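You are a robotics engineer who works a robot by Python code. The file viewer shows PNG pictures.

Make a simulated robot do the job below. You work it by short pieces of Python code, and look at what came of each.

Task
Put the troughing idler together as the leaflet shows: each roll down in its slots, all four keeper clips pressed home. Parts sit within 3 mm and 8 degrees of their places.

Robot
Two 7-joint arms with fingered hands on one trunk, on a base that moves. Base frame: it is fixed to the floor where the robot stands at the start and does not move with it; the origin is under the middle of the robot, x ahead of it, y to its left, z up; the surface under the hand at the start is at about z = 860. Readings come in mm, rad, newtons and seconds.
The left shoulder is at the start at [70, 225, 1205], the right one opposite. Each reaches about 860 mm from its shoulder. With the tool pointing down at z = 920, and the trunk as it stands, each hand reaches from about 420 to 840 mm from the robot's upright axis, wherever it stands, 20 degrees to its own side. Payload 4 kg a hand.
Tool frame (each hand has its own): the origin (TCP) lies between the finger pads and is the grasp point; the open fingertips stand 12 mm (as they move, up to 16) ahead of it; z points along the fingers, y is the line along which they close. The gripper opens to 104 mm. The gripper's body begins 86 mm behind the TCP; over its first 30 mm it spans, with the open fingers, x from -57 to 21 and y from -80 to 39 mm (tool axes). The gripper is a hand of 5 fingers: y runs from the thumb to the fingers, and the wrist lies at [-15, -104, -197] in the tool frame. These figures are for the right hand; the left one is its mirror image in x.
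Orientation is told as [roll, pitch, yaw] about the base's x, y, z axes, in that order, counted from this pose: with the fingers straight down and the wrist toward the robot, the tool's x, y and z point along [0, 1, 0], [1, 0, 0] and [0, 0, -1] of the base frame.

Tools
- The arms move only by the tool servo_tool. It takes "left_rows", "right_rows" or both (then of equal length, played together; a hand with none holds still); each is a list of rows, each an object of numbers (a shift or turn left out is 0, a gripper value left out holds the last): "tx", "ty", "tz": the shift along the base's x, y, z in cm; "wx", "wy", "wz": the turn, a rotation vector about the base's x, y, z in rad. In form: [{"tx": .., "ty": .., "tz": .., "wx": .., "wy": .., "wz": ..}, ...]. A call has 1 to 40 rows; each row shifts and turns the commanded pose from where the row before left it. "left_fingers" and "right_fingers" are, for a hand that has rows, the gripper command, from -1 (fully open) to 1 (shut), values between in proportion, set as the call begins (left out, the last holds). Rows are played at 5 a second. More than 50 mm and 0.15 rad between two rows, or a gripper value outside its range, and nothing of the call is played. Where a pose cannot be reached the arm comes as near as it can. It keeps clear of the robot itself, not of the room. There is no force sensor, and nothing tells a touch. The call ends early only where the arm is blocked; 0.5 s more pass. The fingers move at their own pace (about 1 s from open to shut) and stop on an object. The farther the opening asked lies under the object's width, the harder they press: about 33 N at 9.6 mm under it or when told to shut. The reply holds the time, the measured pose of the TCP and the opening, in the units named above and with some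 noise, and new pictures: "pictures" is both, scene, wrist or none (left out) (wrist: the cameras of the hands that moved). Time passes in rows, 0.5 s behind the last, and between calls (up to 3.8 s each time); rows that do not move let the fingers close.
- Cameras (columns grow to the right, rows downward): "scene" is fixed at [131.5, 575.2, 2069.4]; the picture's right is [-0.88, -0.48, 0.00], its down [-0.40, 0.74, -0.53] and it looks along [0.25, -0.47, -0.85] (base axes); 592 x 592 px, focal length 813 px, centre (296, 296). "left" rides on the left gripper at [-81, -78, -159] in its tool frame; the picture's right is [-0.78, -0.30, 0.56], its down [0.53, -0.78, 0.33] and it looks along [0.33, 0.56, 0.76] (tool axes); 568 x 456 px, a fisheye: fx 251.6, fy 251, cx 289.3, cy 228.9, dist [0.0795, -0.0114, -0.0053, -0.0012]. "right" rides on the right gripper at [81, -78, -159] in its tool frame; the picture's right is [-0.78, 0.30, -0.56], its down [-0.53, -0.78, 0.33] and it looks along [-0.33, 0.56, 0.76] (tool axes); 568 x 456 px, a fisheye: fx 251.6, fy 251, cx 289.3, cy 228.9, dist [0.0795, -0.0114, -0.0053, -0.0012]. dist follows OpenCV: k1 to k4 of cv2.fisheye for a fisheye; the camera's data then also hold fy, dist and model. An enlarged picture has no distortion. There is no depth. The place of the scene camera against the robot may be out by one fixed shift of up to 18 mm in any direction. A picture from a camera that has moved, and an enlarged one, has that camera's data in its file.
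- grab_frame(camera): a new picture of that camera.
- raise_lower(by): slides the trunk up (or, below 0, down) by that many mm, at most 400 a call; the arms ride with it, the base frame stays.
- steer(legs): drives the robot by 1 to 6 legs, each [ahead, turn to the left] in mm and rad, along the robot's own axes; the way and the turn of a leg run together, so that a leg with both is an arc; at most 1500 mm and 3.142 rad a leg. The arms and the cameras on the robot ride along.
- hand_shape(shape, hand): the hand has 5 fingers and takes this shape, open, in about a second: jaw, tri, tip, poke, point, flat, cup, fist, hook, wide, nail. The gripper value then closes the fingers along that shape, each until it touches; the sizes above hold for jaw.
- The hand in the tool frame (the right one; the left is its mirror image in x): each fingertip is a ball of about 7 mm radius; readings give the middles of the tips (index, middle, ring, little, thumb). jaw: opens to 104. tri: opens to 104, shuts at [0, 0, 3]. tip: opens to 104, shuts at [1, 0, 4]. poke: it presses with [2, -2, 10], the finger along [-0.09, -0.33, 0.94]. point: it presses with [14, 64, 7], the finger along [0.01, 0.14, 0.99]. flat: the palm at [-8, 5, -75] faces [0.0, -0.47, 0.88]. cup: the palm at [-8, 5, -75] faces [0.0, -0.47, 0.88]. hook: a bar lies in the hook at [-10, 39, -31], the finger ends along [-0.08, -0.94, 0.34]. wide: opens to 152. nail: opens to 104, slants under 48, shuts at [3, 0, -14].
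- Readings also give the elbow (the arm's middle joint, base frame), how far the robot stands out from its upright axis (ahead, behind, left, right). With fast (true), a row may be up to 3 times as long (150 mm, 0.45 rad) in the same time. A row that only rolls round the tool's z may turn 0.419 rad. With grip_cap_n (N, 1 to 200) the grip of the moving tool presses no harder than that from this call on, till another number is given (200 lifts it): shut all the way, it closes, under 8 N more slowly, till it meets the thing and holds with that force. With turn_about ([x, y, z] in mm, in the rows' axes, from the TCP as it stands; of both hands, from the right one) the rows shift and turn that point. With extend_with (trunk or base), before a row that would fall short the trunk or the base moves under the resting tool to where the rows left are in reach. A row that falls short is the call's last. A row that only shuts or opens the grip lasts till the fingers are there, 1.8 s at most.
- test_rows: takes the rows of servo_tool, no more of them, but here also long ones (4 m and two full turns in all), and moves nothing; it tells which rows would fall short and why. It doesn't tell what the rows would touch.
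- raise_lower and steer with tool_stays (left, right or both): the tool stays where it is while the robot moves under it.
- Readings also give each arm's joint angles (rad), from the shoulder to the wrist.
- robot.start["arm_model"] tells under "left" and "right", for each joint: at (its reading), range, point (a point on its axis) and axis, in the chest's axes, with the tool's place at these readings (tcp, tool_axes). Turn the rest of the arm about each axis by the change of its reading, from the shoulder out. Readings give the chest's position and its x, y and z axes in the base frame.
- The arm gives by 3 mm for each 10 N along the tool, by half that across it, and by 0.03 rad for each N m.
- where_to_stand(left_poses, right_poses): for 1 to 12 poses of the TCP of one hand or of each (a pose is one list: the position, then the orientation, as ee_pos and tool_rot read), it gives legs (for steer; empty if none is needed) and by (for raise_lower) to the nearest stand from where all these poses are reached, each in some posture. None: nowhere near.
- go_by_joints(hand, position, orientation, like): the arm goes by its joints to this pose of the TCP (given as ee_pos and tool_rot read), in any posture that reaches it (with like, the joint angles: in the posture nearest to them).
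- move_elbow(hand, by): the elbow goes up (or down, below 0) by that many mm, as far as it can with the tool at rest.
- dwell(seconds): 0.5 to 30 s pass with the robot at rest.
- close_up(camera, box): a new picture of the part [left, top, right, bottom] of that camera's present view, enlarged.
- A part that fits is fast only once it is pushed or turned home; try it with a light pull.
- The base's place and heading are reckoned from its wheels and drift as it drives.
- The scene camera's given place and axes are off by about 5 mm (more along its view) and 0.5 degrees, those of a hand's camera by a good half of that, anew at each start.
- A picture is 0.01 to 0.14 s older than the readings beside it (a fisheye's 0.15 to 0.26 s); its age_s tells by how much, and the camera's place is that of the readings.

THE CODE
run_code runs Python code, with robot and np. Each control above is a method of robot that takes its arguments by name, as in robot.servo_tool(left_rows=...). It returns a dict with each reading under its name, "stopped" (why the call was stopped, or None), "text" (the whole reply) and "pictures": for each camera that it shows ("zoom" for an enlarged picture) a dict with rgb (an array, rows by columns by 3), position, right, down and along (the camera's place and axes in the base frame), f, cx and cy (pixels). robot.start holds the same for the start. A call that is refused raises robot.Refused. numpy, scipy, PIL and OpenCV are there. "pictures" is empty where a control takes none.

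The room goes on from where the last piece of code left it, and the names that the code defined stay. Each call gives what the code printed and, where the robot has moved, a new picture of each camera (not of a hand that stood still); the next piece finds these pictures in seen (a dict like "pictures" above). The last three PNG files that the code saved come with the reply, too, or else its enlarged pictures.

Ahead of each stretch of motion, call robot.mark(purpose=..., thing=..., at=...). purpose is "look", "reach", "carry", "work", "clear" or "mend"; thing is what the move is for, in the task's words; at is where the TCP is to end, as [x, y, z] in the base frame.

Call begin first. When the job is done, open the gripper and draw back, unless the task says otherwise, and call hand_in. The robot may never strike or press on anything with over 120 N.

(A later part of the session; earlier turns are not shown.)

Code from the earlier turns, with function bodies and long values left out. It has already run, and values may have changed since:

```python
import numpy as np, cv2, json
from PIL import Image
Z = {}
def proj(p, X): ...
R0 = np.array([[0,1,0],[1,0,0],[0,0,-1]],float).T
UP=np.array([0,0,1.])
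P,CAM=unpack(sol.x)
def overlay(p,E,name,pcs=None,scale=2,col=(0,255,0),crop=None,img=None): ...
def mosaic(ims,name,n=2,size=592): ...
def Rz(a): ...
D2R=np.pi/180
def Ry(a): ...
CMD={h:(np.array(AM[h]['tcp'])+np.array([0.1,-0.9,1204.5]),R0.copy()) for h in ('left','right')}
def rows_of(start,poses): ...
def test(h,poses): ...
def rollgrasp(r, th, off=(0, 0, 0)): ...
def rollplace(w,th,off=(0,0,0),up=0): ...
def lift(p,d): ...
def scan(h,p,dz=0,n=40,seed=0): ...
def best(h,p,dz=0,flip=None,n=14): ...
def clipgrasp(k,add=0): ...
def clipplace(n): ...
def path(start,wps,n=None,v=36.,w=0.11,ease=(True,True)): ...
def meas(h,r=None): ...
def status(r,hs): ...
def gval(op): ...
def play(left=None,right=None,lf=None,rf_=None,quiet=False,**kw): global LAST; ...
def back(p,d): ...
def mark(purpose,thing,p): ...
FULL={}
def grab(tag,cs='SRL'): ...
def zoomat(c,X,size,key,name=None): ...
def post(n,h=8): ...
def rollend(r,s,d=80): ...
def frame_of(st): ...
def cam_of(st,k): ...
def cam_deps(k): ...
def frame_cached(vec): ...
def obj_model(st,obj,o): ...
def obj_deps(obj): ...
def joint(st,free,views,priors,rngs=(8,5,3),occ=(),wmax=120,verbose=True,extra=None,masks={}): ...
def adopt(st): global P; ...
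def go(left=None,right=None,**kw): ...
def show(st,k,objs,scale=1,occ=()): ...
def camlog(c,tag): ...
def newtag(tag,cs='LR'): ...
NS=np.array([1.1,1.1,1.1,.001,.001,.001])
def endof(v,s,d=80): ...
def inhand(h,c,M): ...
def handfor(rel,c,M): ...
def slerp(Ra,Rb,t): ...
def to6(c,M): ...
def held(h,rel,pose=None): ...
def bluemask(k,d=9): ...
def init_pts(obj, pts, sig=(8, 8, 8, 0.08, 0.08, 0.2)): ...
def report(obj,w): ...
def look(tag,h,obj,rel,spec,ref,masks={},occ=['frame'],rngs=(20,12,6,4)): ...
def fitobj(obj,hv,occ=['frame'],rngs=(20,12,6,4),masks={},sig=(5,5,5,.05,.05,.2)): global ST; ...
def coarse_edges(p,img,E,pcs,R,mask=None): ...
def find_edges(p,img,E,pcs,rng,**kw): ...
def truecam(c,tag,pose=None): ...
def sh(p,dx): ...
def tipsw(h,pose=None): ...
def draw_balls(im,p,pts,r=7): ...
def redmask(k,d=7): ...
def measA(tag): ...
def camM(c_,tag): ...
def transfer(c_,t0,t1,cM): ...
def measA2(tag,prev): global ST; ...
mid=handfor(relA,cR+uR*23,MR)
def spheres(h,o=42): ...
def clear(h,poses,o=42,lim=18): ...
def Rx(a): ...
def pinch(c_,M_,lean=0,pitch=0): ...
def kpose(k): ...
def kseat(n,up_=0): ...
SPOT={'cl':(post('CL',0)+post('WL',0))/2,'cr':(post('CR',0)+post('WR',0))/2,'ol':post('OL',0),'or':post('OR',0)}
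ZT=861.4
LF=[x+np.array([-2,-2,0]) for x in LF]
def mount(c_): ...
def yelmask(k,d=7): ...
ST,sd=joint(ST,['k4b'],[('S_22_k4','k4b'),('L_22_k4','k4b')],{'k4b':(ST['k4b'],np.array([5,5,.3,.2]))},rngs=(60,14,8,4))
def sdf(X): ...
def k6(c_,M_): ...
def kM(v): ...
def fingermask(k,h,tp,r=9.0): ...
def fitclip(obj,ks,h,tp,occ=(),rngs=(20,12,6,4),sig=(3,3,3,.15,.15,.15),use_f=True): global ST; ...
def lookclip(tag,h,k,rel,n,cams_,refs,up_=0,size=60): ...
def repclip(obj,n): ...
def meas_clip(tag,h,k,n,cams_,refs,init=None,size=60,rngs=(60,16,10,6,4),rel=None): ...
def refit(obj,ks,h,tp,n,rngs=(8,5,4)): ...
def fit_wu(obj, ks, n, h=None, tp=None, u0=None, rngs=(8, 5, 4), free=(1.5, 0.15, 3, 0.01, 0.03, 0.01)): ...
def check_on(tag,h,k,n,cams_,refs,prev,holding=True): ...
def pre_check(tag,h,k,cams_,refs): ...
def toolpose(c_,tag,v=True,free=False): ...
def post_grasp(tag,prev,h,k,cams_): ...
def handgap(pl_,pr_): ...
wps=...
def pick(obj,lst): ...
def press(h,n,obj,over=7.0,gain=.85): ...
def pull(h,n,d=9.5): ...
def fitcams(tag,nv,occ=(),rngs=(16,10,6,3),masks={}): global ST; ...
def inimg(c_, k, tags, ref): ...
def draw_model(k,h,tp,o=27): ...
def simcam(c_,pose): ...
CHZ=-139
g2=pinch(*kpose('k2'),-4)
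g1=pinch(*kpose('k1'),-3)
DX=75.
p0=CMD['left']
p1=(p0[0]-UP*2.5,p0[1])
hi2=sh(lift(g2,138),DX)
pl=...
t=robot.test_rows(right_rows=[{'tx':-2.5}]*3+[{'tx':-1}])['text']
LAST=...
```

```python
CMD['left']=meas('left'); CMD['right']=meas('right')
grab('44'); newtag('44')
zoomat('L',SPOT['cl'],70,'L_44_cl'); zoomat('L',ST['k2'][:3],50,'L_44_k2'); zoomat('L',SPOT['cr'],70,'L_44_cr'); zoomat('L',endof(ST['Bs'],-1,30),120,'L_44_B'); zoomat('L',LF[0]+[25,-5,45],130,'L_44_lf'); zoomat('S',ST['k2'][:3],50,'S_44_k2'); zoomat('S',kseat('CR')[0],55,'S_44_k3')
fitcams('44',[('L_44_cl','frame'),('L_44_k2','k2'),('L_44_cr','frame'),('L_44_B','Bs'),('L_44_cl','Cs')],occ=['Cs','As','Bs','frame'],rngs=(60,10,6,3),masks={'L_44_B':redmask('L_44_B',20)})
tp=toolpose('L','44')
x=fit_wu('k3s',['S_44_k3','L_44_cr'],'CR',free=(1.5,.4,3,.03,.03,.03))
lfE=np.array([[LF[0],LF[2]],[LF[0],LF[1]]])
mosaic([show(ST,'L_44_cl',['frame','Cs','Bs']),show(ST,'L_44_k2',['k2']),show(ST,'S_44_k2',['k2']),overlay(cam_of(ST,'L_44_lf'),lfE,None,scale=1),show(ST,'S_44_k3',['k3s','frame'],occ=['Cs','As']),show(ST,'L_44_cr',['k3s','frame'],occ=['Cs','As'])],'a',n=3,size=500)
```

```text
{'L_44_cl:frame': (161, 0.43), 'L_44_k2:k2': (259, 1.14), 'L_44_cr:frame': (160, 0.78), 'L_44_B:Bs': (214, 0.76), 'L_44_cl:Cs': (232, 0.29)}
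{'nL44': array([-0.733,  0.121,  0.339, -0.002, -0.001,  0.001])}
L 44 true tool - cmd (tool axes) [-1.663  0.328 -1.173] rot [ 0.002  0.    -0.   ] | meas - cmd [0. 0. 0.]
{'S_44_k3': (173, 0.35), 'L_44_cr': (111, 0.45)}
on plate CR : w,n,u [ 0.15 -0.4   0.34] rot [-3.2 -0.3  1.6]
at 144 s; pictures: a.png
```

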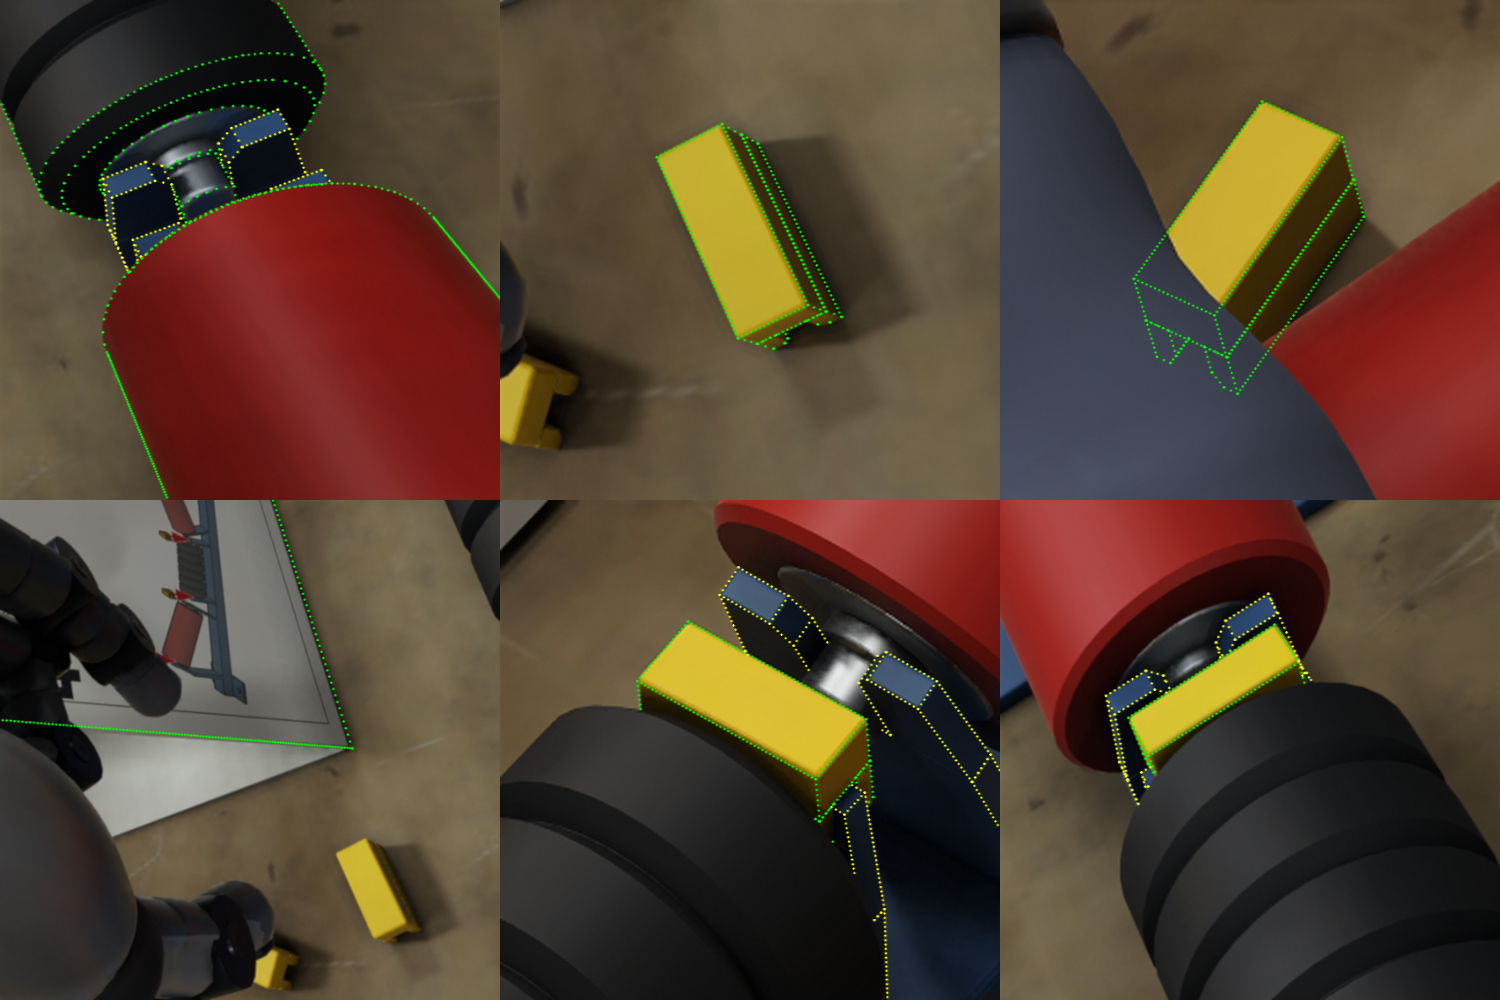

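```python
CMD['left']=(tp[0]*.8+.2*CMD['left'][0],CMD['left'][1])
pre=lift(g2,5)
pl=path(CMD['left'],[lift(g2,[0,2,70]),pre],v=27); print(clear('left',pl,43,lim=20))
mark('reach','keeper clip',g2)
r=go(pl+[pre,pre])
def pre_check(tag,h,k,cams_,refs):
    c_='R' if h=='right' else 'L'; grab(tag,cams_); newtag(tag,cams_.replace('S','')); ks=[]; nv=[]
    for cc in cams_:
        if zoomat(cc,ST[k][:3]+UP*6,58,f'{cc}_{tag}_k') is not None: ks.append(f'{cc}_{tag}_k')
    for i,(cc,X,sz,o) in enumerate(refs):
        if zoomat(cc,X,sz,f'{cc}_{tag}_r{i}') is not None: nv.append((f'{cc}_{tag}_r{i}',o))
    masks={v[0]:redmask(v[0],20) for v in nv if v[1] in('As','Bs')}; masks.update({k_:yelmask(k_,40) for k_ in ks})
    fitcams(tag,nv+[(k_,k) for k_ in ks if k_[0]!='S'],occ=['Cs','As','Bs','frame'],rngs=(60,10,6,3),masks=masks); toolpose(c_,tag); tp=toolpose(c_,tag,free=True)
    c1,M1=kpose(k); t=(tipsw(h,tp)[[0,4]]-c1)@M1; print('tips in clip frame',t.round(1).tolist())
    mosaic([draw_balls(show(ST,k_,[k]),cam_of(ST,k_),tipsw(h,tp)[[0,4]]) for k_ in ks]+[show(ST,k_,[o]) for k_,o in nv],'a',n=len(ks)+len(nv),size=480)
    return tp,t
if r: tp,t2=pre_check('45','left','k2','LS',[('L',SPOT['cl'],70,'Cs'),('L',endof(ST['Bs'],-1,60),70,'Bs')])
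```

```text
{'index-leaflet': 11.9, 'itip-table': 13.6, 'ttip-table': 14.6, 'curl-leaflet': 15.6, 'cam-Bs': 18.5}
left pos [723.4  29.6 887.5] err [-0.635 -1.745  1.523] rot err [-0.002 -0.008 -0.007] open 41.6 
   q [1.464, 0.185, -1.168, 0.735, 1.798, -1.452, -1.009] elbow [471.0, 266.1, 1037.1] 
   tips [[-0.5, 28.7, 4.5], [9.2, -3.8, -47.0], [24.8, -6.9, -56.3], [35.5, -7.6, -62.0], [-1.2, -30.2, 2.8]]
t 146.5 stopped None chest [73.5, -0.9, 1064.0]
{'L_45_r0:Cs': (171, 0.29), 'L_45_r1:Bs': (25, 0.5), 'L_45_k:k2': (274, 0.68)}
{'nL45': array([-1.471,  1.657, -1.763, -0.   , -0.001,  0.001])}
L 45 true tool - cmd (tool axes) [ 0.136 -0.443 -2.617] rot [-0.004  0.007  0.005] | meas - cmd [-0.792  1.725 -1.472]
L 45 true tool - cmd (tool axes) [ 0.854  0.252 -1.229] rot [-0.004  0.007  0.005] | meas - cmd [-0.792  1.725 -1.472]
tips in clip frame [[29.0, 0.3, 12.3], [-29.9, -0.0, 13.8]]
at 146 s; pictures: scene, left, a.png
```

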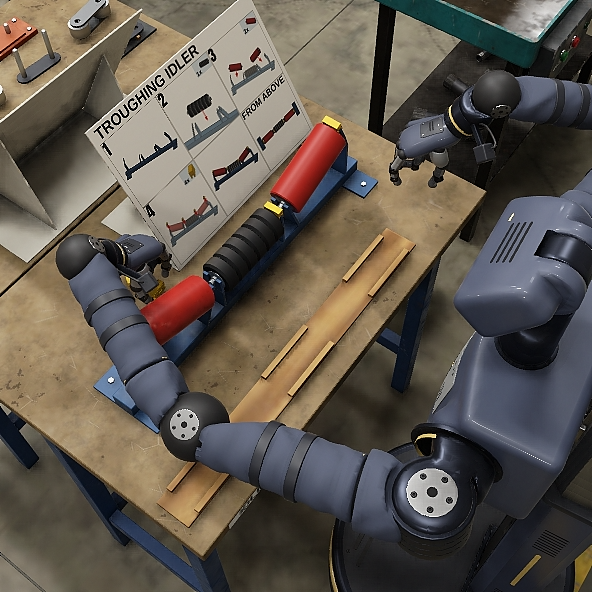

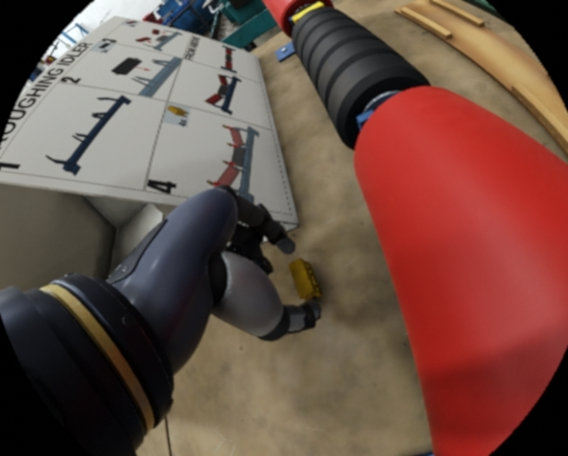

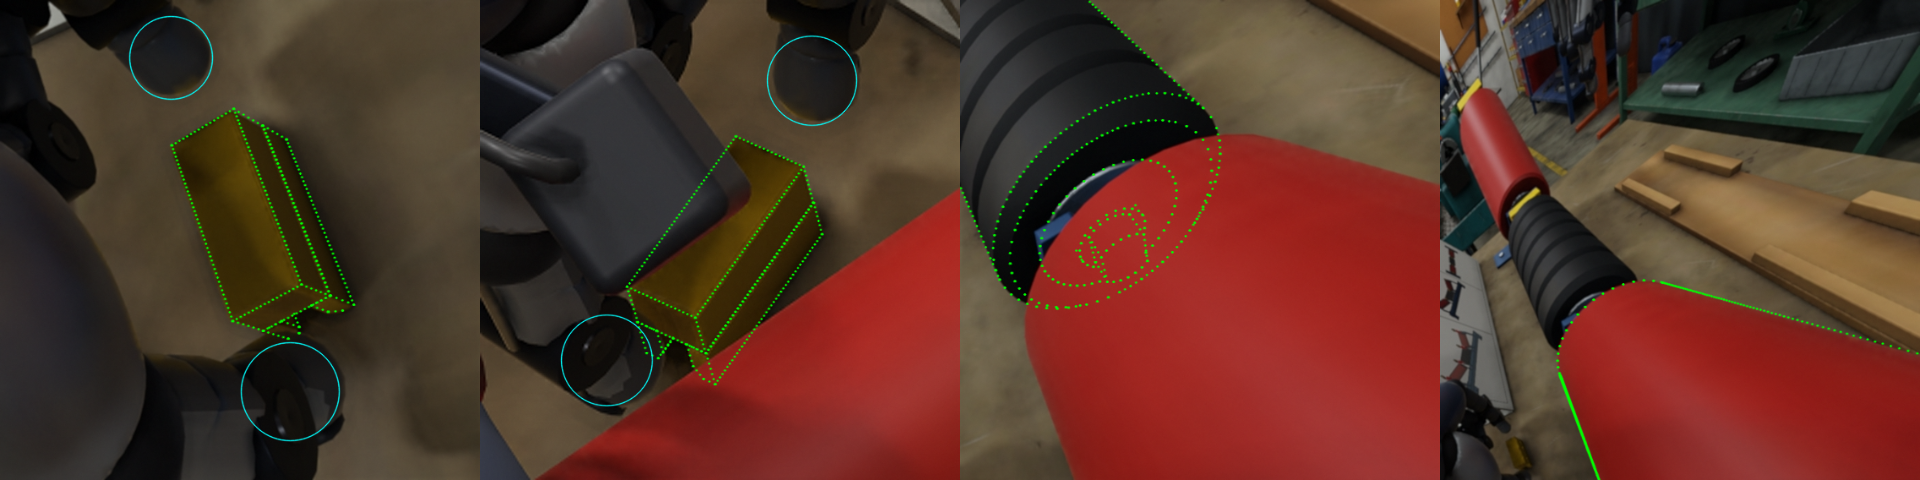

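```python
c_,M_=kpose('k2'); d=np.array([0.4,0.2,-7.1])
p0=CMD['left']; g=(p0[0]+M_@d,p0[1])
mark('reach','keeper clip',g)
play([(p0[0]+.6*(g[0]-p0[0]),g[1]),g],quiet=True)
r=play([g,g],lf=1.0,grip_cap_n=20)
obj=post_grasp('46','45','left','k2','LS')
```

```text
left pos [723.7  30.2 886.7] err [-0.547 -0.751  7.823] rot err [-0.006 -0.008 -0.003] open 20.1 
   q [1.466, 0.178, -1.164, 0.717, 1.796, -1.454, -1.016] elbow [469.2, 262.6, 1035.2] 
   tips [[-1.7, 12.3, 4.2], [8.7, -2.4, -50.2], [25.1, -7.6, -57.9], [35.5, -7.6, -63.8], [0.2, -18.7, 2.9]]
t 148.5 stopped None chest [72.1, 0.9, 1063.9]
L 46 true tool - cmd (tool axes) [ 2.21   0.514 -6.742] rot [-0.004  0.008  0.004] | meas - cmd [-1.114  0.735 -7.765]
{'L_46_k:k2_46': (187, 0.65), 'S_46_k:k2_46': (175, 1.03)}
sd [0.124 0.149 0.294 0.008 0.009 0.005]
shift [-1.214  0.386 -2.226] rot [-0.37   4.813  1.345] tips in clip [[13.3, 0.3, 14.3], [-17.6, 3.1, 12.8]]
at 148 s; pictures: scene, left, a.png
```

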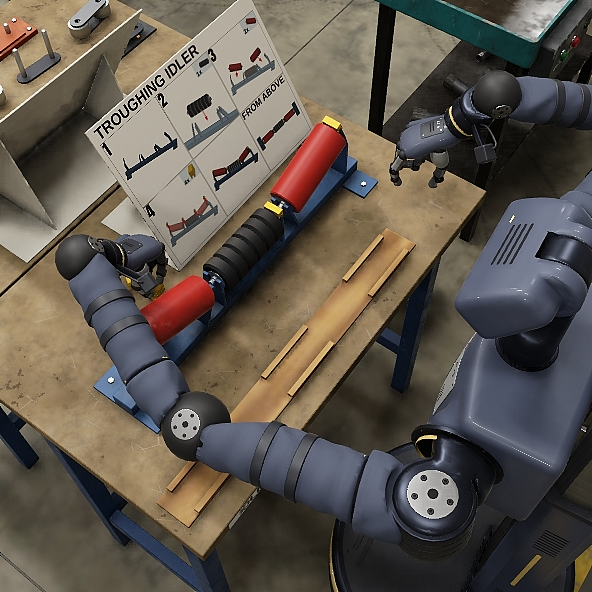

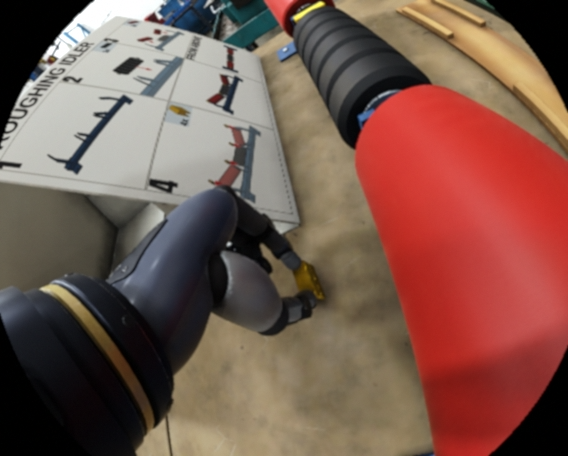

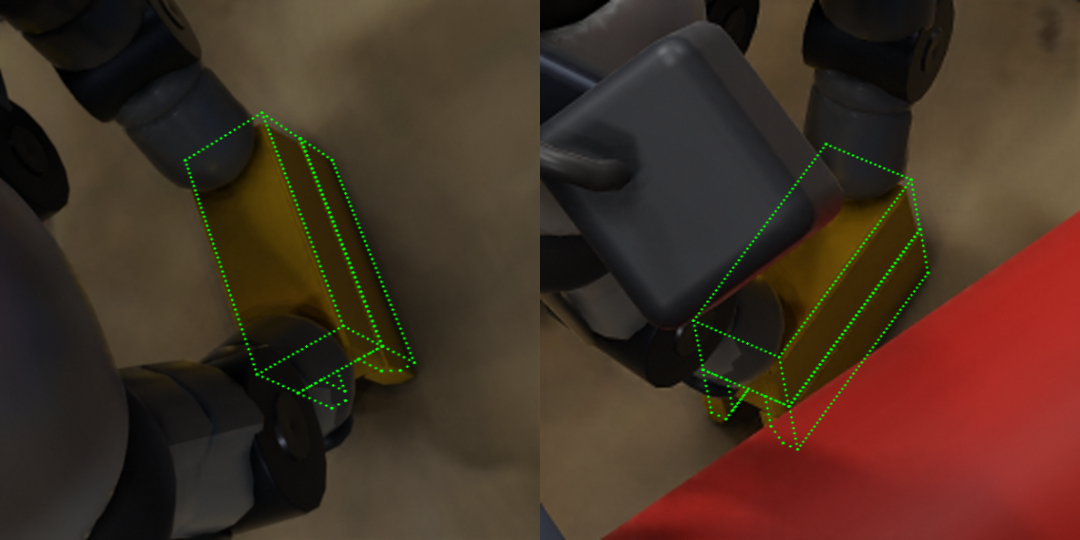

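```python
def armgap(h,el,pose,r=0):
    wr=pose[0]+pose[1]@np.array([15 if h=='left' else -15,-104,-197.]); X=np.array(el)+(wr-np.array(el))*np.linspace(0,1,40)[:,None]
    return {k:(round(float(d.min()-r),1),X[d.argmin()].round()) for k,d in sdf(X).items() if d.min()-r<90}
print(armgap('left',LAST['left_elbow'],meas('left')))
grab('47'); newtag('47'); ST['nL47']=ST['nL45'].copy()
zoomat('S',[620,180,1030],200,'S_47_a','a')
Image.fromarray(FULL['R']['rgb']).save('b.png')
```

```text
{'Bs': (34.0, array([ 641.,  185., 1064.])), 'OL': (34.0, array([ 619.,  194., 1060.])), 'beam': (78.8, array([ 605.,  201., 1058.]))}
at 148 s; pictures: a.png, b.png
```

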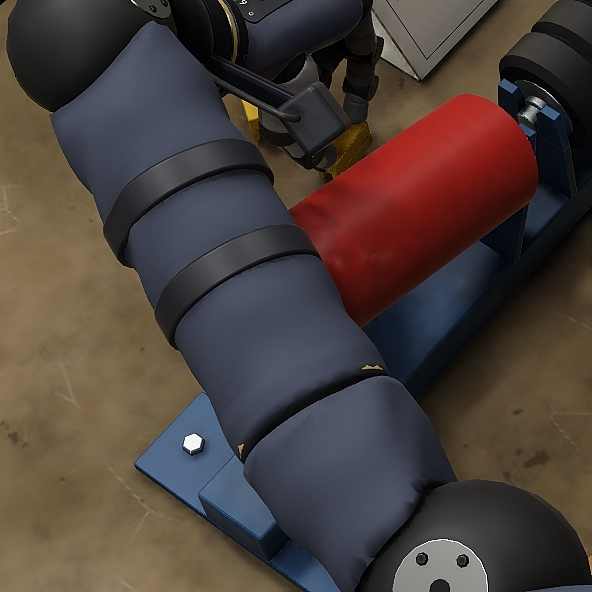

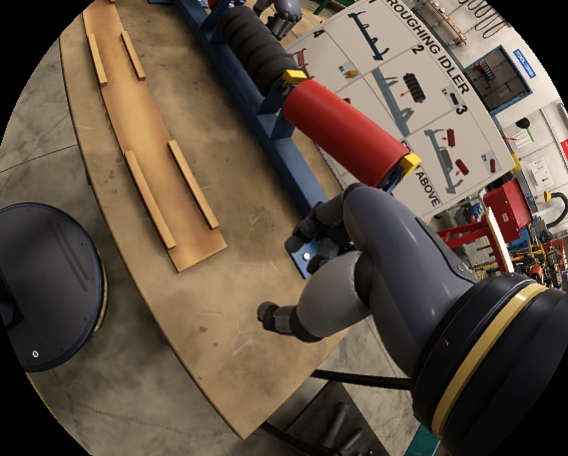

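```python
p0=CMD['left']; up_=lift(p0,14)
mark('mend','keeper clip',up_)
r=play([lift(p0,7),up_],lf=gval(43))
r=robot.move_elbow(hand='left',by=115); LAST=r; status(r,['left']); print(armgap('left',r['left_elbow'],meas('left')))
```

```text
left pos [722.8  29.9 893.7] err [-1.447 -1.051  0.823] rot err [-0.     0.002 -0.008] open 43.2 
   q [1.477, 0.176, -1.161, 0.717, 1.794, -1.471, -1.005] elbow [471.7, 261.8, 1042.6] 
   tips [[0.1, 28.5, 4.1], [9.0, -4.0, -48.2], [25.0, -7.7, -56.3], [36.3, -7.9, -62.0], [0.2, -28.5, 3.1]]
t 149.5 stopped None chest [73.7, 0.4, 1062.7]
left pos [723.1  29.8 893.6] err [-1.147 -1.151  0.723] rot err [-0.     0.    -0.006] open 43.1 
   q [1.805, 0.147, -2.157, 0.717, 2.784, -1.208, -1.241] elbow [468.3, 255.5, 1130.7] 
   tips [[0.1, 28.5, 4.1], [9.0, -3.8, -46.2], [25.0, -7.7, -56.3], [36.3, -7.9, -62.0], [-0.8, -29.8, 2.6]]
t 151.4 stopped None chest [73.7, 0.2, 1063.1]
{'Bs': (70.4, array([ 656.,  175., 1103.])), 'OL': (75.3, array([ 663.,  172., 1102.]))}
at 151 s; pictures: scene, left
```

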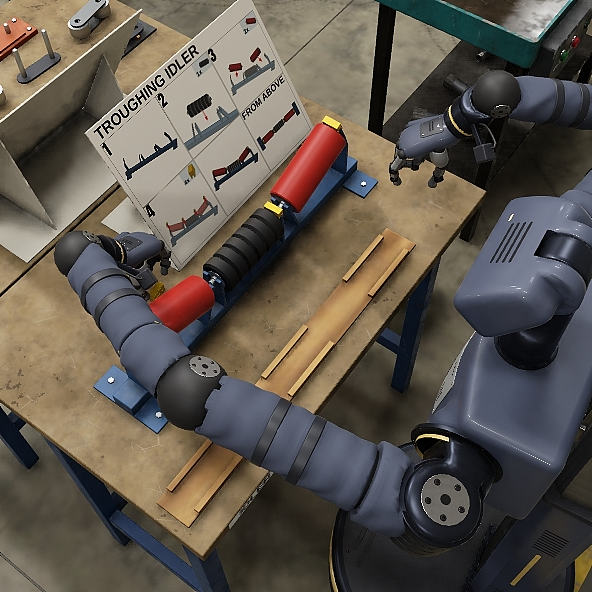

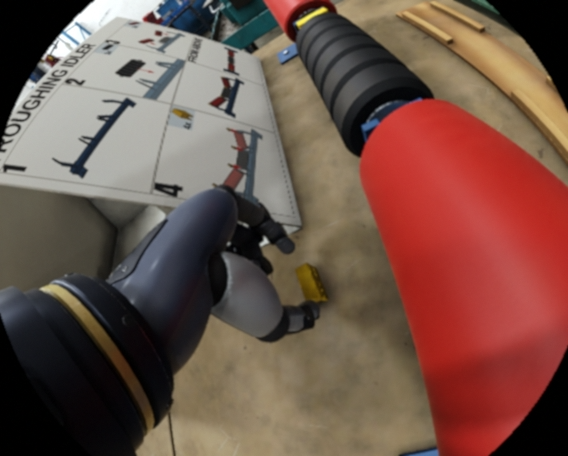

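```python
grab('48','LS'); newtag('48','L')
zoomat('L',ST['k2'][:3]+UP*8,58,'L_48_k'); zoomat('S',ST['k2'][:3]+UP*8,58,'S_48_k'); zoomat('L',SPOT['cl'],70,'L_48_r0'); zoomat('L',endof(ST['Bs'],-1,60),70,'L_48_r1'); zoomat('L',kseat('CR')[0],60,'L_48_r2')
nv=[v for v in [('L_48_r0','Cs'),('L_48_r0','Bs'),('L_48_r1','Bs')] if v[0] in Z]
fitcams('48',nv,occ=['Cs','As','Bs','frame'],rngs=(50,10,6,3),masks={('L_48_r1','Bs'):redmask('L_48_r1',20),('L_48_r0','Bs'):redmask('L_48_r0',20)})
k2o=ST['k2'].copy()
ST,sd=joint(ST,['k2','nL48'],nv+[('L_48_k','k2'),('S_48_k','k2')],{'k2':(np.array([*k2o[:2],ZT+9.1,k2o[3]]),np.array([4,4,.1,.1])),'nL48':(np.zeros(6),NS*1.5)},rngs=(20,12,8,5,3),occ=['Cs','Bs'],masks={'L_48_k':yelmask('L_48_k',20),'S_48_k':yelmask('S_48_k',8),('L_48_r1','Bs'):redmask('L_48_r1',20),('L_48_r0','Bs'):redmask('L_48_r0',20)})
print(ST['k2'],ST['k2']-k2o,ST['nL48']); tp=toolpose('L','48')
c_,M_=kpose('k2'); t2=(tipsw('left',tp)[[0,4]]-c_)@M_; print(t2)
mosaic([draw_balls(show(ST,k_,['k2']),cam_of(ST,k_),tipsw('left',tp)[[0,4]]) for k_ in ('L_48_k','S_48_k')]+[show(ST,'L_48_r0',['Cs','Bs'])],'a',n=3,size=540)
```

```text
{'L_48_r0:Cs': (175, 0.28), 'L_48_r0:Bs': (152, 0.23), 'L_48_r1:Bs': (186, 0.3)}
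{'nL48': array([-0.462,  0.945, -1.847, -0.001, -0.002, -0.002])}
{'L_48_r0:Cs': (176, 0.29), 'L_48_r0:Bs': (152, 0.26), 'L_48_r1:Bs': (185, 0.31), 'L_48_k:k2': (199, 1.01), 'S_48_k:k2': (167, 0.82)}
[722.341  31.743 870.507  -1.537] [-1.45   0.405  0.018  0.004] [-0.405  0.895 -1.816 -0.001 -0.002 -0.001]
L 48 true tool - cmd (tool axes) [-0.088 -1.231 -2.16 ] rot [-0.002  0.001  0.002] | meas - cmd [-1.229  1.116 -0.639]
[[ 28.133   1.615  20.516]
 [-30.174   1.121  21.951]]
at 151 s; pictures: a.png
```

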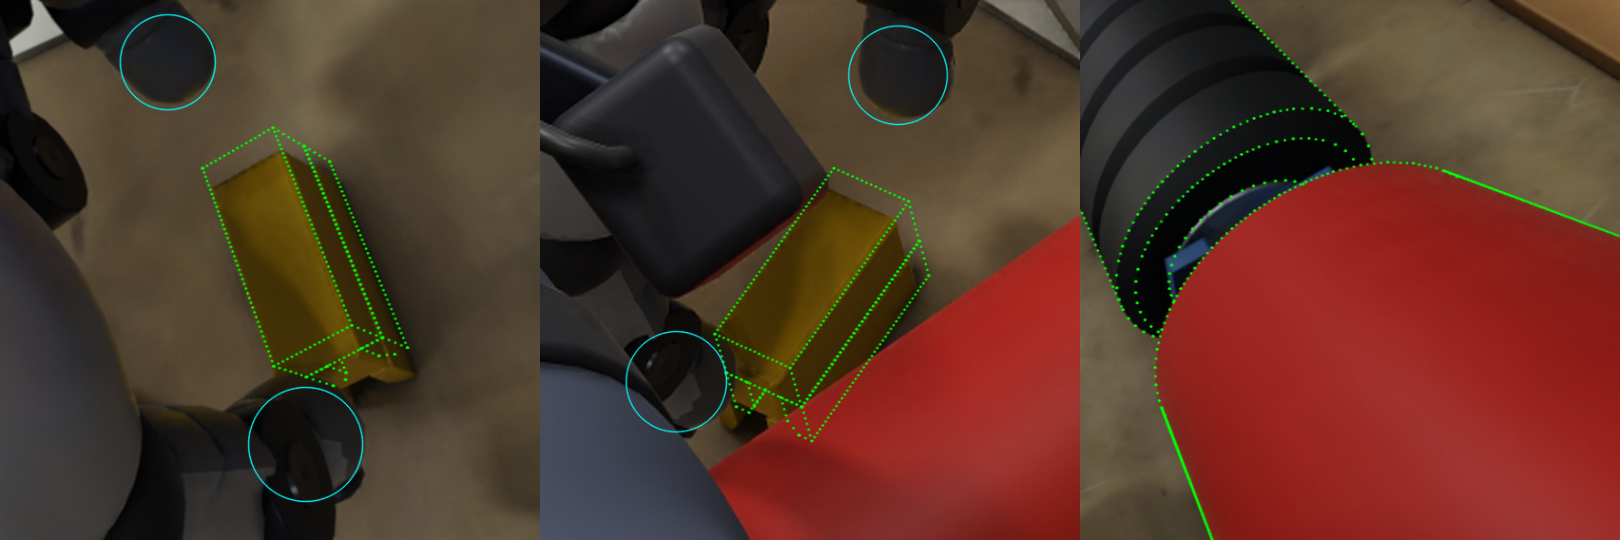

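```python
ST['k2'][:2]-=3.8*M_[:2,0]
ST,sd=joint(ST,['k2'],[('L_48_k','k2'),('S_48_k','k2')],{'k2':(np.array([*ST['k2'][:2],ZT+9.1,k2o[3]]),np.array([4,4,.1,.1]))},rngs=(12,8,5,3),occ=['Cs','Bs'],masks={'L_48_k':yelmask('L_48_k',20),'S_48_k':yelmask('S_48_k',8)})
c_,M_=kpose('k2'); t2=(tipsw('left',tp)[[0,4]]-c_)@M_; print(ST['k2'],t2)
mosaic([show(ST,k_,['k2']) for k_ in ('L_48_k','S_48_k')],'b',n=2,size=540)
d=np.array([0,0,6.8])-t2.mean(0); print(d)
p0=CMD['left']; g=(p0[0]+M_@d,p0[1]); print(clear('left',g,43,lim=20))
mark('mend','keeper clip',g)
r=go([(p0[0]+M_@(d*[.7,.7,.2]),g[1]),(p0[0]+M_@(d*[1,1,.55]),g[1]),(p0[0]+M_@(d*[1,1,.85]),g[1]),g])
print(armgap('left',r['left_elbow'],meas('left')))
if abs((meas('left')[0]-g[0])[2])<2.5:
    r=play([g,g],lf=1.0,grip_cap_n=20)
    obj=post_grasp('49','48','left','k2','LS')
```

```text
{'L_48_k:k2': (255, 0.93), 'S_48_k:k2': (221, 0.65)}
[722.17   35.365 870.536  -1.553] [[ 31.728   2.166  20.516]
 [-26.563   0.75   21.951]]
[ -2.583  -1.458 -14.434]
{'itip-table': 6.1, 'ttip-table': 7.1, 'index-table': 14.1, 'index-leaflet': 12.0, 'curl-leaflet': 17.0, 'thumb-table': 15.0, 'cam-Bs': 10.7}
left pos [721.9  33.4 878.3] err [-0.843 -0.107 -0.143] rot err [ 0.001  0.    -0.006] open 43.1 
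   q [1.765, 0.173, -2.093, 0.744, 2.705, -1.187, -1.225] elbow [470.4, 264.3, 1120.2] 
   tips [[0.1, 28.5, 4.1], [9.0, -3.8, -46.2], [25.0, -7.7, -56.3], [36.3, -7.9, -62.0], [-0.8, -29.8, 2.6]]
t 152.6 stopped None chest [74.2, -0.8, 1065.3]
{'Bs': (58.2, array([ 656.,  180., 1089.])), 'OL': (61.2, array([ 663.,  177., 1088.]))}
left pos [721.9  33.3 878.2] err [-0.843 -0.207 -0.243] rot err [-0.     0.002 -0.008] open 26.4 
   q [1.765, 0.173, -2.093, 0.744, 2.705, -1.187, -1.225] elbow [467.8, 264.8, 1117.6] 
   tips [[0.4, 20.5, 3.4], [8.4, -3.6, -53.9], [25.4, -7.0, -61.9], [36.0, -6.5, -67.4], [0.1, -20.2, 3.6]]
t 154.3 stopped None chest [74.3, -0.7, 1065.3]
L 49 true tool - cmd (tool axes) [ 1.115 -0.704 -0.359] rot [0.    0.002 0.003] | meas - cmd [-0.83   0.182  0.302]
{'L_49_k:k2_49': (159, 1.49), 'S_49_k:k2_49': (141, 1.26)}
sd [0.169 0.203 0.405 0.018 0.018 0.009]
shift [ 2.537  2.485 -3.506] rot [-0.125  0.266  0.754] tips in clip [[19.1, -0.7, 8.4], [-21.6, -0.9, 8.0]]
at 154 s; pictures: scene, left, b.png, a.png
```

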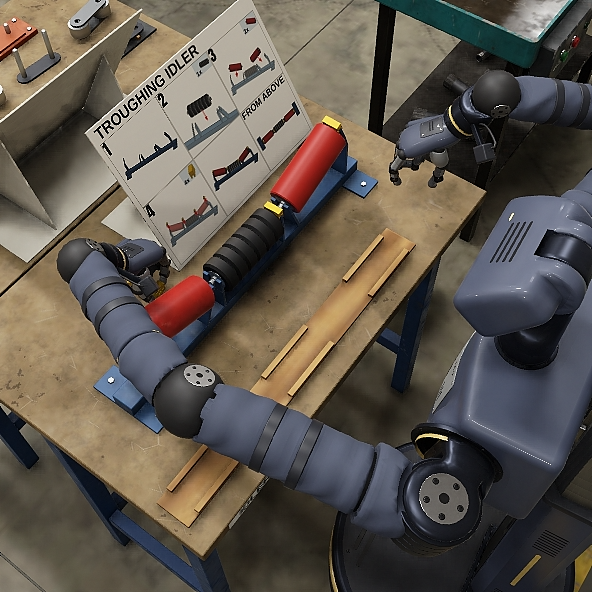

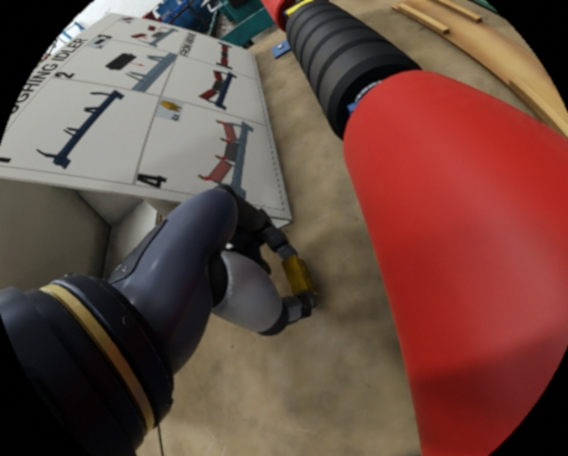

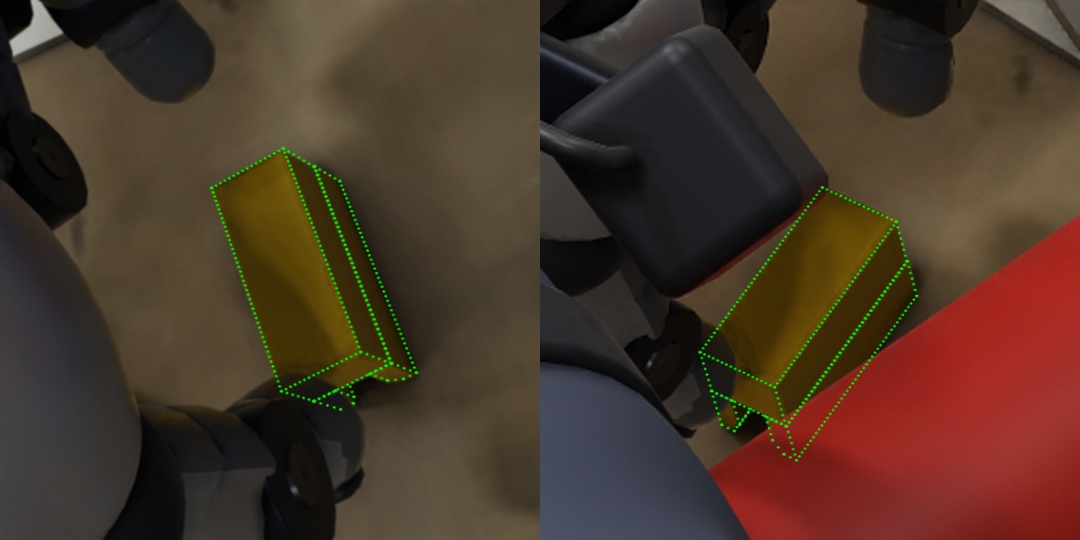

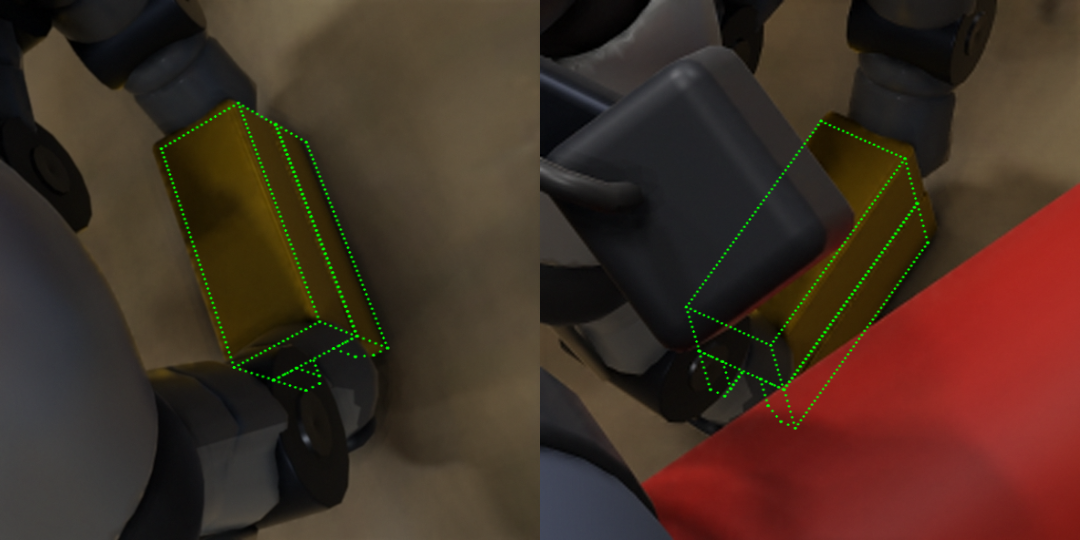

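```python
import inspect
print(CMD['left'][0], meas('left')[0])
print({k:LAST[k] for k in LAST if k not in('pictures','text')})
print([k for k in ST.keys()])
print(kseat('CL',0)[0],kseat('OL',0)[0])
```

```text
[722.743  33.507 878.443] [721.9  33.3 878.2]
{'stopped': None, 'time': 154.3, 'left_ee_pos': [721.9, 33.3, 878.2], 'left_tool_rot': [-0.072, 0.0, -1.548], 'left_opening': 26.4, 'left_shape': 'tip', 'left_fingertips': [[0.4, 20.5, 3.4], [8.4, -3.6, -53.9], [25.4, -7.0, -61.9], [36.0, -6.5, -67.4], [0.1, -20.2, 3.6]], 'left_joint angles': [1.765, 0.173, -2.093, 0.744, 2.705, -1.187, -1.225], 'left_elbow': [467.8, 264.8, 1117.6], 'right_ee_pos': [406.2, -333.9, 964.8], 'right_tool_rot': [0.001, 0.004, 0.434], 'right_opening': 45.0, 'right_shape': 'tip', 'right_fingertips': [[0.0, 29.9, 4.0], [-9.2, -2.5, -47.8], [-24.8, -7.0, -55.8], [-36.3, -8.8, -61.7], [1.2, -31.0, 3.5]], 'right_joint angles': [1.635, 1.85, -1.199, 2.433, -1.365, 1.23, -2.948], 'right_elbow': [69.9, -548.4, 1068.6], "left joints allow a turn about the tool's z of": [0.175, -0.873], 'trunk travel left (down, up)': [-557.0, 383.0], 'robot x, y, heading': [70.5, -1.9, 0.002], 'stands out': [722.0, 270.0, 344.0, 618.0], 'chest position': [74.3, -0.7, 1065.3], 'chest axes': [[1.0, -0.0026, -0.0002], [0.0026, 1.0, 0.0001], [0.0002, -0.0001, 1.0]]}
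['frame', 'RD', 'camS', 'camR', 'camL', 'A', 'B', 'C', 'k1', 'k2', 'k3', 'k4', 'nR0', 'nL0', 'nR1', 'nL1', 'nL2', 'nL3', 'C3', 'nL4', 'nR4', 'C4', 'nL5', 'nR5', 'C5', 'nL6', 'nR6', 'C6', 'nL7', 'nR7', 'C7', 'nL8', 'nR8', 'C8', 'Cs', 'nL9', 'nR9', 'B9', 'nL10', 'nR10', 'B10', 'nL11', 'nR11', 'B11', 'nL12', 'nR12', 'B12', 'Bs', 'nL13', 'nR13', 'nL14', 'nR14', 'A14', 'nL15', 'nR15', 'A15', 'nL16', 'nR16', 'A16', 'nL17', 'nR17', 'A17', 'nL18', 'nR18', 'A18', 'As', 'nL19', 'nR19', 'nL20', 'nR20', 'nL21', 'nR21', 'nL22', 'nR22', 'k4b', 'k4old', 'nL24', 'nR24', 'nL25', 'nR25', 'k4_25', 'nL26', 'nR26', 'k4_26', 'nL27', 'nR27', 'k4_27', 'nL28', 'nR28', 'k4_28', 'nL29', 'nR29', 'k4_29', 'nL30', 'nR30', 'k4_30', 'nL31', 'nR31', 'k4_31', 'nL32', 'nR32', 'k4_32', 'k4s', 'nL33', 'nR33', 'nL34', 'nR34', 'nL35', 'nR35', 'k3_35', 'nL36', 'nR36', 'k3_36', 'nL37', 'nR37', 'k3_37', 'k3_home', 'nL38', 'nR38', 'k3_38', 'nL39', 'nR39', 'k3_39', 'k3_g', 'nL40', 'nR40', 'k3_40', 'nL41', 'nR41', 'k3_41', 'nL42', 'nR42', 'k3_42', 'nL43', 'nR43', 'k3_43', 'k3s', 'nL44', 'nR44', 'nL45', 'nL46', 'k2_46', 'nL47', 'nR47', 'nL48', 'nL49', 'k2_49']
[613.903   9.038 963.629] [ 635.584  180.696 1026.852]
at 154 s; pictures: none, as the robot has not moved
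```

```python
import dis
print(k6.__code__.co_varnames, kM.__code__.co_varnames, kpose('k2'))
print(ST['k2'],ST['k2_46'],ST['k2_49'])
m=meas('left')
c0,M0=kpose('k2')
print(m)
print(inhand('left',c0,M0))
print(kseat('CL',22))
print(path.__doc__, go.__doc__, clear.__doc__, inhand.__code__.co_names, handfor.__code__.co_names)
dis.dis(inhand); dis.dis(handfor); dis.dis(pinch)
```

```text
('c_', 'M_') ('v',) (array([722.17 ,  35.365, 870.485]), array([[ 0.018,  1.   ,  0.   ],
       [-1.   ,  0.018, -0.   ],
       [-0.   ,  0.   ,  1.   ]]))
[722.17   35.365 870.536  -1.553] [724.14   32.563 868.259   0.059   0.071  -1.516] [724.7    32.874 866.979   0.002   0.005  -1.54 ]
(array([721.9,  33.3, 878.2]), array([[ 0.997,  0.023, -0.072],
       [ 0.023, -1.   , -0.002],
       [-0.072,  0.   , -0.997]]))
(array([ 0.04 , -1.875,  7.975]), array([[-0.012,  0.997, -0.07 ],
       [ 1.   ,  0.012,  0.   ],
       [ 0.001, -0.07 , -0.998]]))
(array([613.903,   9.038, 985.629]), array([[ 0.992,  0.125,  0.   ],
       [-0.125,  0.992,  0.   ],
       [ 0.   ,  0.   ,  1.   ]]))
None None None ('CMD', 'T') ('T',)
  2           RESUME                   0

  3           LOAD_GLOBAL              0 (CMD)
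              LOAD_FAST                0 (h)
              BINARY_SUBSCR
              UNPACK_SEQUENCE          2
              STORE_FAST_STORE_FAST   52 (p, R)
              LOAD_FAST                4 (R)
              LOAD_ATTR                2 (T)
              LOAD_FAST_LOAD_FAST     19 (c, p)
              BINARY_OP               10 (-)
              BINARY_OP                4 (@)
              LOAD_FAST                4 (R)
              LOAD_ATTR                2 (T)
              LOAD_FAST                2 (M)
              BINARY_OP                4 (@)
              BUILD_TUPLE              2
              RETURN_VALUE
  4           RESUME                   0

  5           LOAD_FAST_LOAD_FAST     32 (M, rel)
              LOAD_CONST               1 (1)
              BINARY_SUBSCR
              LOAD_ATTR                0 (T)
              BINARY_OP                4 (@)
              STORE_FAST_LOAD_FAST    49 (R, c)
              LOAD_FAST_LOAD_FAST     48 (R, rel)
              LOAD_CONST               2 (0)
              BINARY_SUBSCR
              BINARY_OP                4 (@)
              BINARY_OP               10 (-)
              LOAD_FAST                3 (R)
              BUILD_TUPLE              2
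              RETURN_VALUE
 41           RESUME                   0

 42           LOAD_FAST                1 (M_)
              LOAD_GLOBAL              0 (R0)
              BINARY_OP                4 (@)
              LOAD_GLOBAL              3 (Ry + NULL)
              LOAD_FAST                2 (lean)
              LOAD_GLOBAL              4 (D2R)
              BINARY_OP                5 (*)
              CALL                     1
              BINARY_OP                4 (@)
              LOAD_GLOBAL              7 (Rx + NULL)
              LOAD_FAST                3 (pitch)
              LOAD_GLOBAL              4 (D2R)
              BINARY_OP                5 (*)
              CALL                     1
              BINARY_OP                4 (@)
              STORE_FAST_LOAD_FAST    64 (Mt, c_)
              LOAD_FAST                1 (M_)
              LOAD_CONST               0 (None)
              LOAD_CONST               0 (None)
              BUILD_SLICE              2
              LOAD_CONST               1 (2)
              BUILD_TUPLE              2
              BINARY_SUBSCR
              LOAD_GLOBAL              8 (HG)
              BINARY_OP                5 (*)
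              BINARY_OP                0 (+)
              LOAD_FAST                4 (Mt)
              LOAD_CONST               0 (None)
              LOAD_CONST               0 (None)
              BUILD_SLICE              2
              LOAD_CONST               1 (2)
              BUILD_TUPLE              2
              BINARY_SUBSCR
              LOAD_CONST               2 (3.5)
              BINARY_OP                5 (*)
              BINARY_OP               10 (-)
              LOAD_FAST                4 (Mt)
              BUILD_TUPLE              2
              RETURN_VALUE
at 154 s; pictures: none, as the robot has not moved
```

```python
p0,R0_=CMD['left']
relR=np.array([[0,np.cos(.09),-np.sin(.09)],[1,0,0],[0,-np.sin(.09),-np.cos(.09)]])
rel=(np.array([-3.5,0.3,10.]),relR)
hov=handfor(rel,*kseat('CL',22))
print(hov)
w1=lift(CMD['left'],100); 
mid=slerp(CMD['left'],hov,0.5) if True else None
print(mid)
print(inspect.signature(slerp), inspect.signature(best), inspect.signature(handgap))
def at(pose,p): return (np.array(p,float),pose[1])
wps=[lift(CMD['left'],105), at(slerp(CMD['left'],hov,0.12),[712,30,1018]), at(slerp(CMD['left'],hov,0.6),[660,16,1024]), at(slerp(CMD['left'],hov,0.95),[hov[0][0]+4,hov[0][1],1014]), hov]
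P=path(CMD['left'],wps)
print(len(P))
for q in P: print(q[0].round(0), end=' ')
print()
print(clear('left',P,26))
```

```text
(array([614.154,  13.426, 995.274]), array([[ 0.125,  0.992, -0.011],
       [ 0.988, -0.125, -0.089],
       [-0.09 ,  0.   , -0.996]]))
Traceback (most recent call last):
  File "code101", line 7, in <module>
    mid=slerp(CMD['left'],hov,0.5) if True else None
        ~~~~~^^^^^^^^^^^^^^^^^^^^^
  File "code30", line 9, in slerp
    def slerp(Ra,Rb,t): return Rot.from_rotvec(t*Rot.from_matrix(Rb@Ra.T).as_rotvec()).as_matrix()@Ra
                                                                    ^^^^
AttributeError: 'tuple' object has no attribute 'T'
at 154 s; pictures: none, as the robot has not moved
```

```python
def mixp(a,b,t,p): return (np.array(p,float),slerp(a[1],b[1],t))
a=CMD['left']
wps=[lift(a,105), mixp(a,hov,0.12,[712,30,1018]), mixp(a,hov,0.6,[660,18,1024]), mixp(a,hov,0.95,[hov[0][0]+4,hov[0][1],1014]), hov]
P=path(a,wps)
print(len(P))
for q in P: print(q[0].round(0), end=' ')
print()
print(clear('left',P,26))
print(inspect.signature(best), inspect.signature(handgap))
dis.dis(go)
```

```text
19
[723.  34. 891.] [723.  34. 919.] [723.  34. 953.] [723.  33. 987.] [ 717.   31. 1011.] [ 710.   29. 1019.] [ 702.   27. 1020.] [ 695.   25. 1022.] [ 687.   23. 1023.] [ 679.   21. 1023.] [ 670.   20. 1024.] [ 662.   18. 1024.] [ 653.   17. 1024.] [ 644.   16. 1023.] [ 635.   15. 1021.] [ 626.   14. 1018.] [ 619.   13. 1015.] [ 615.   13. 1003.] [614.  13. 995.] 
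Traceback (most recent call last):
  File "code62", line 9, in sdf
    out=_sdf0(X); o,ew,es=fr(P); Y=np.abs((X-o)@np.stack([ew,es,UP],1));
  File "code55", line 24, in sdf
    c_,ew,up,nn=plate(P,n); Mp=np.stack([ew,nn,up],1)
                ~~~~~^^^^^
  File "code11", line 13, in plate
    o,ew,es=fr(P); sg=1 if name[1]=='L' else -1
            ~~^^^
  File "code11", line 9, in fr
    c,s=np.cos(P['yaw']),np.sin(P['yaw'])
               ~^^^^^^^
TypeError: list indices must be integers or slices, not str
at 154 s; pictures: none, as the robot has not moved
```

```python
print(type(ST['frame']), ST['frame'])
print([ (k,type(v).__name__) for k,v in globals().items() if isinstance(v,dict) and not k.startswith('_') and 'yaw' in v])
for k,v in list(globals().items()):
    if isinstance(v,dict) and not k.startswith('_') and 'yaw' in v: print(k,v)
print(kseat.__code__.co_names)
def uses(name):
    out=[]
    for k,v in list(globals().items()):
        if inspect.isfunction(v):
            st=[v.__code__]
            while st:
                c=st.pop()
                if name in c.co_names: out.append(k);break
                st+= [x for x in c.co_consts if inspect.iscode(x)]
    return out
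for nm in ['P','a','m','c0','M0','p0','R0_','relR','w1','hov','rel','wps','q','f','at']: print(nm,uses(nm))
```

```text
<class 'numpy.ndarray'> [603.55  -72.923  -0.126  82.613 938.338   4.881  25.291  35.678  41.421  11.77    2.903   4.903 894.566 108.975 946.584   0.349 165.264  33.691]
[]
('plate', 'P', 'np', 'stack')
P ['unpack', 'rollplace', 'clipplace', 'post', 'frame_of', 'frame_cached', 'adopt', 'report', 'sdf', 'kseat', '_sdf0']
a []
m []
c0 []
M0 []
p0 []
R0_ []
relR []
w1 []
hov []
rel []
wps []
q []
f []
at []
at 154 s; pictures: none, as the robot has not moved
```

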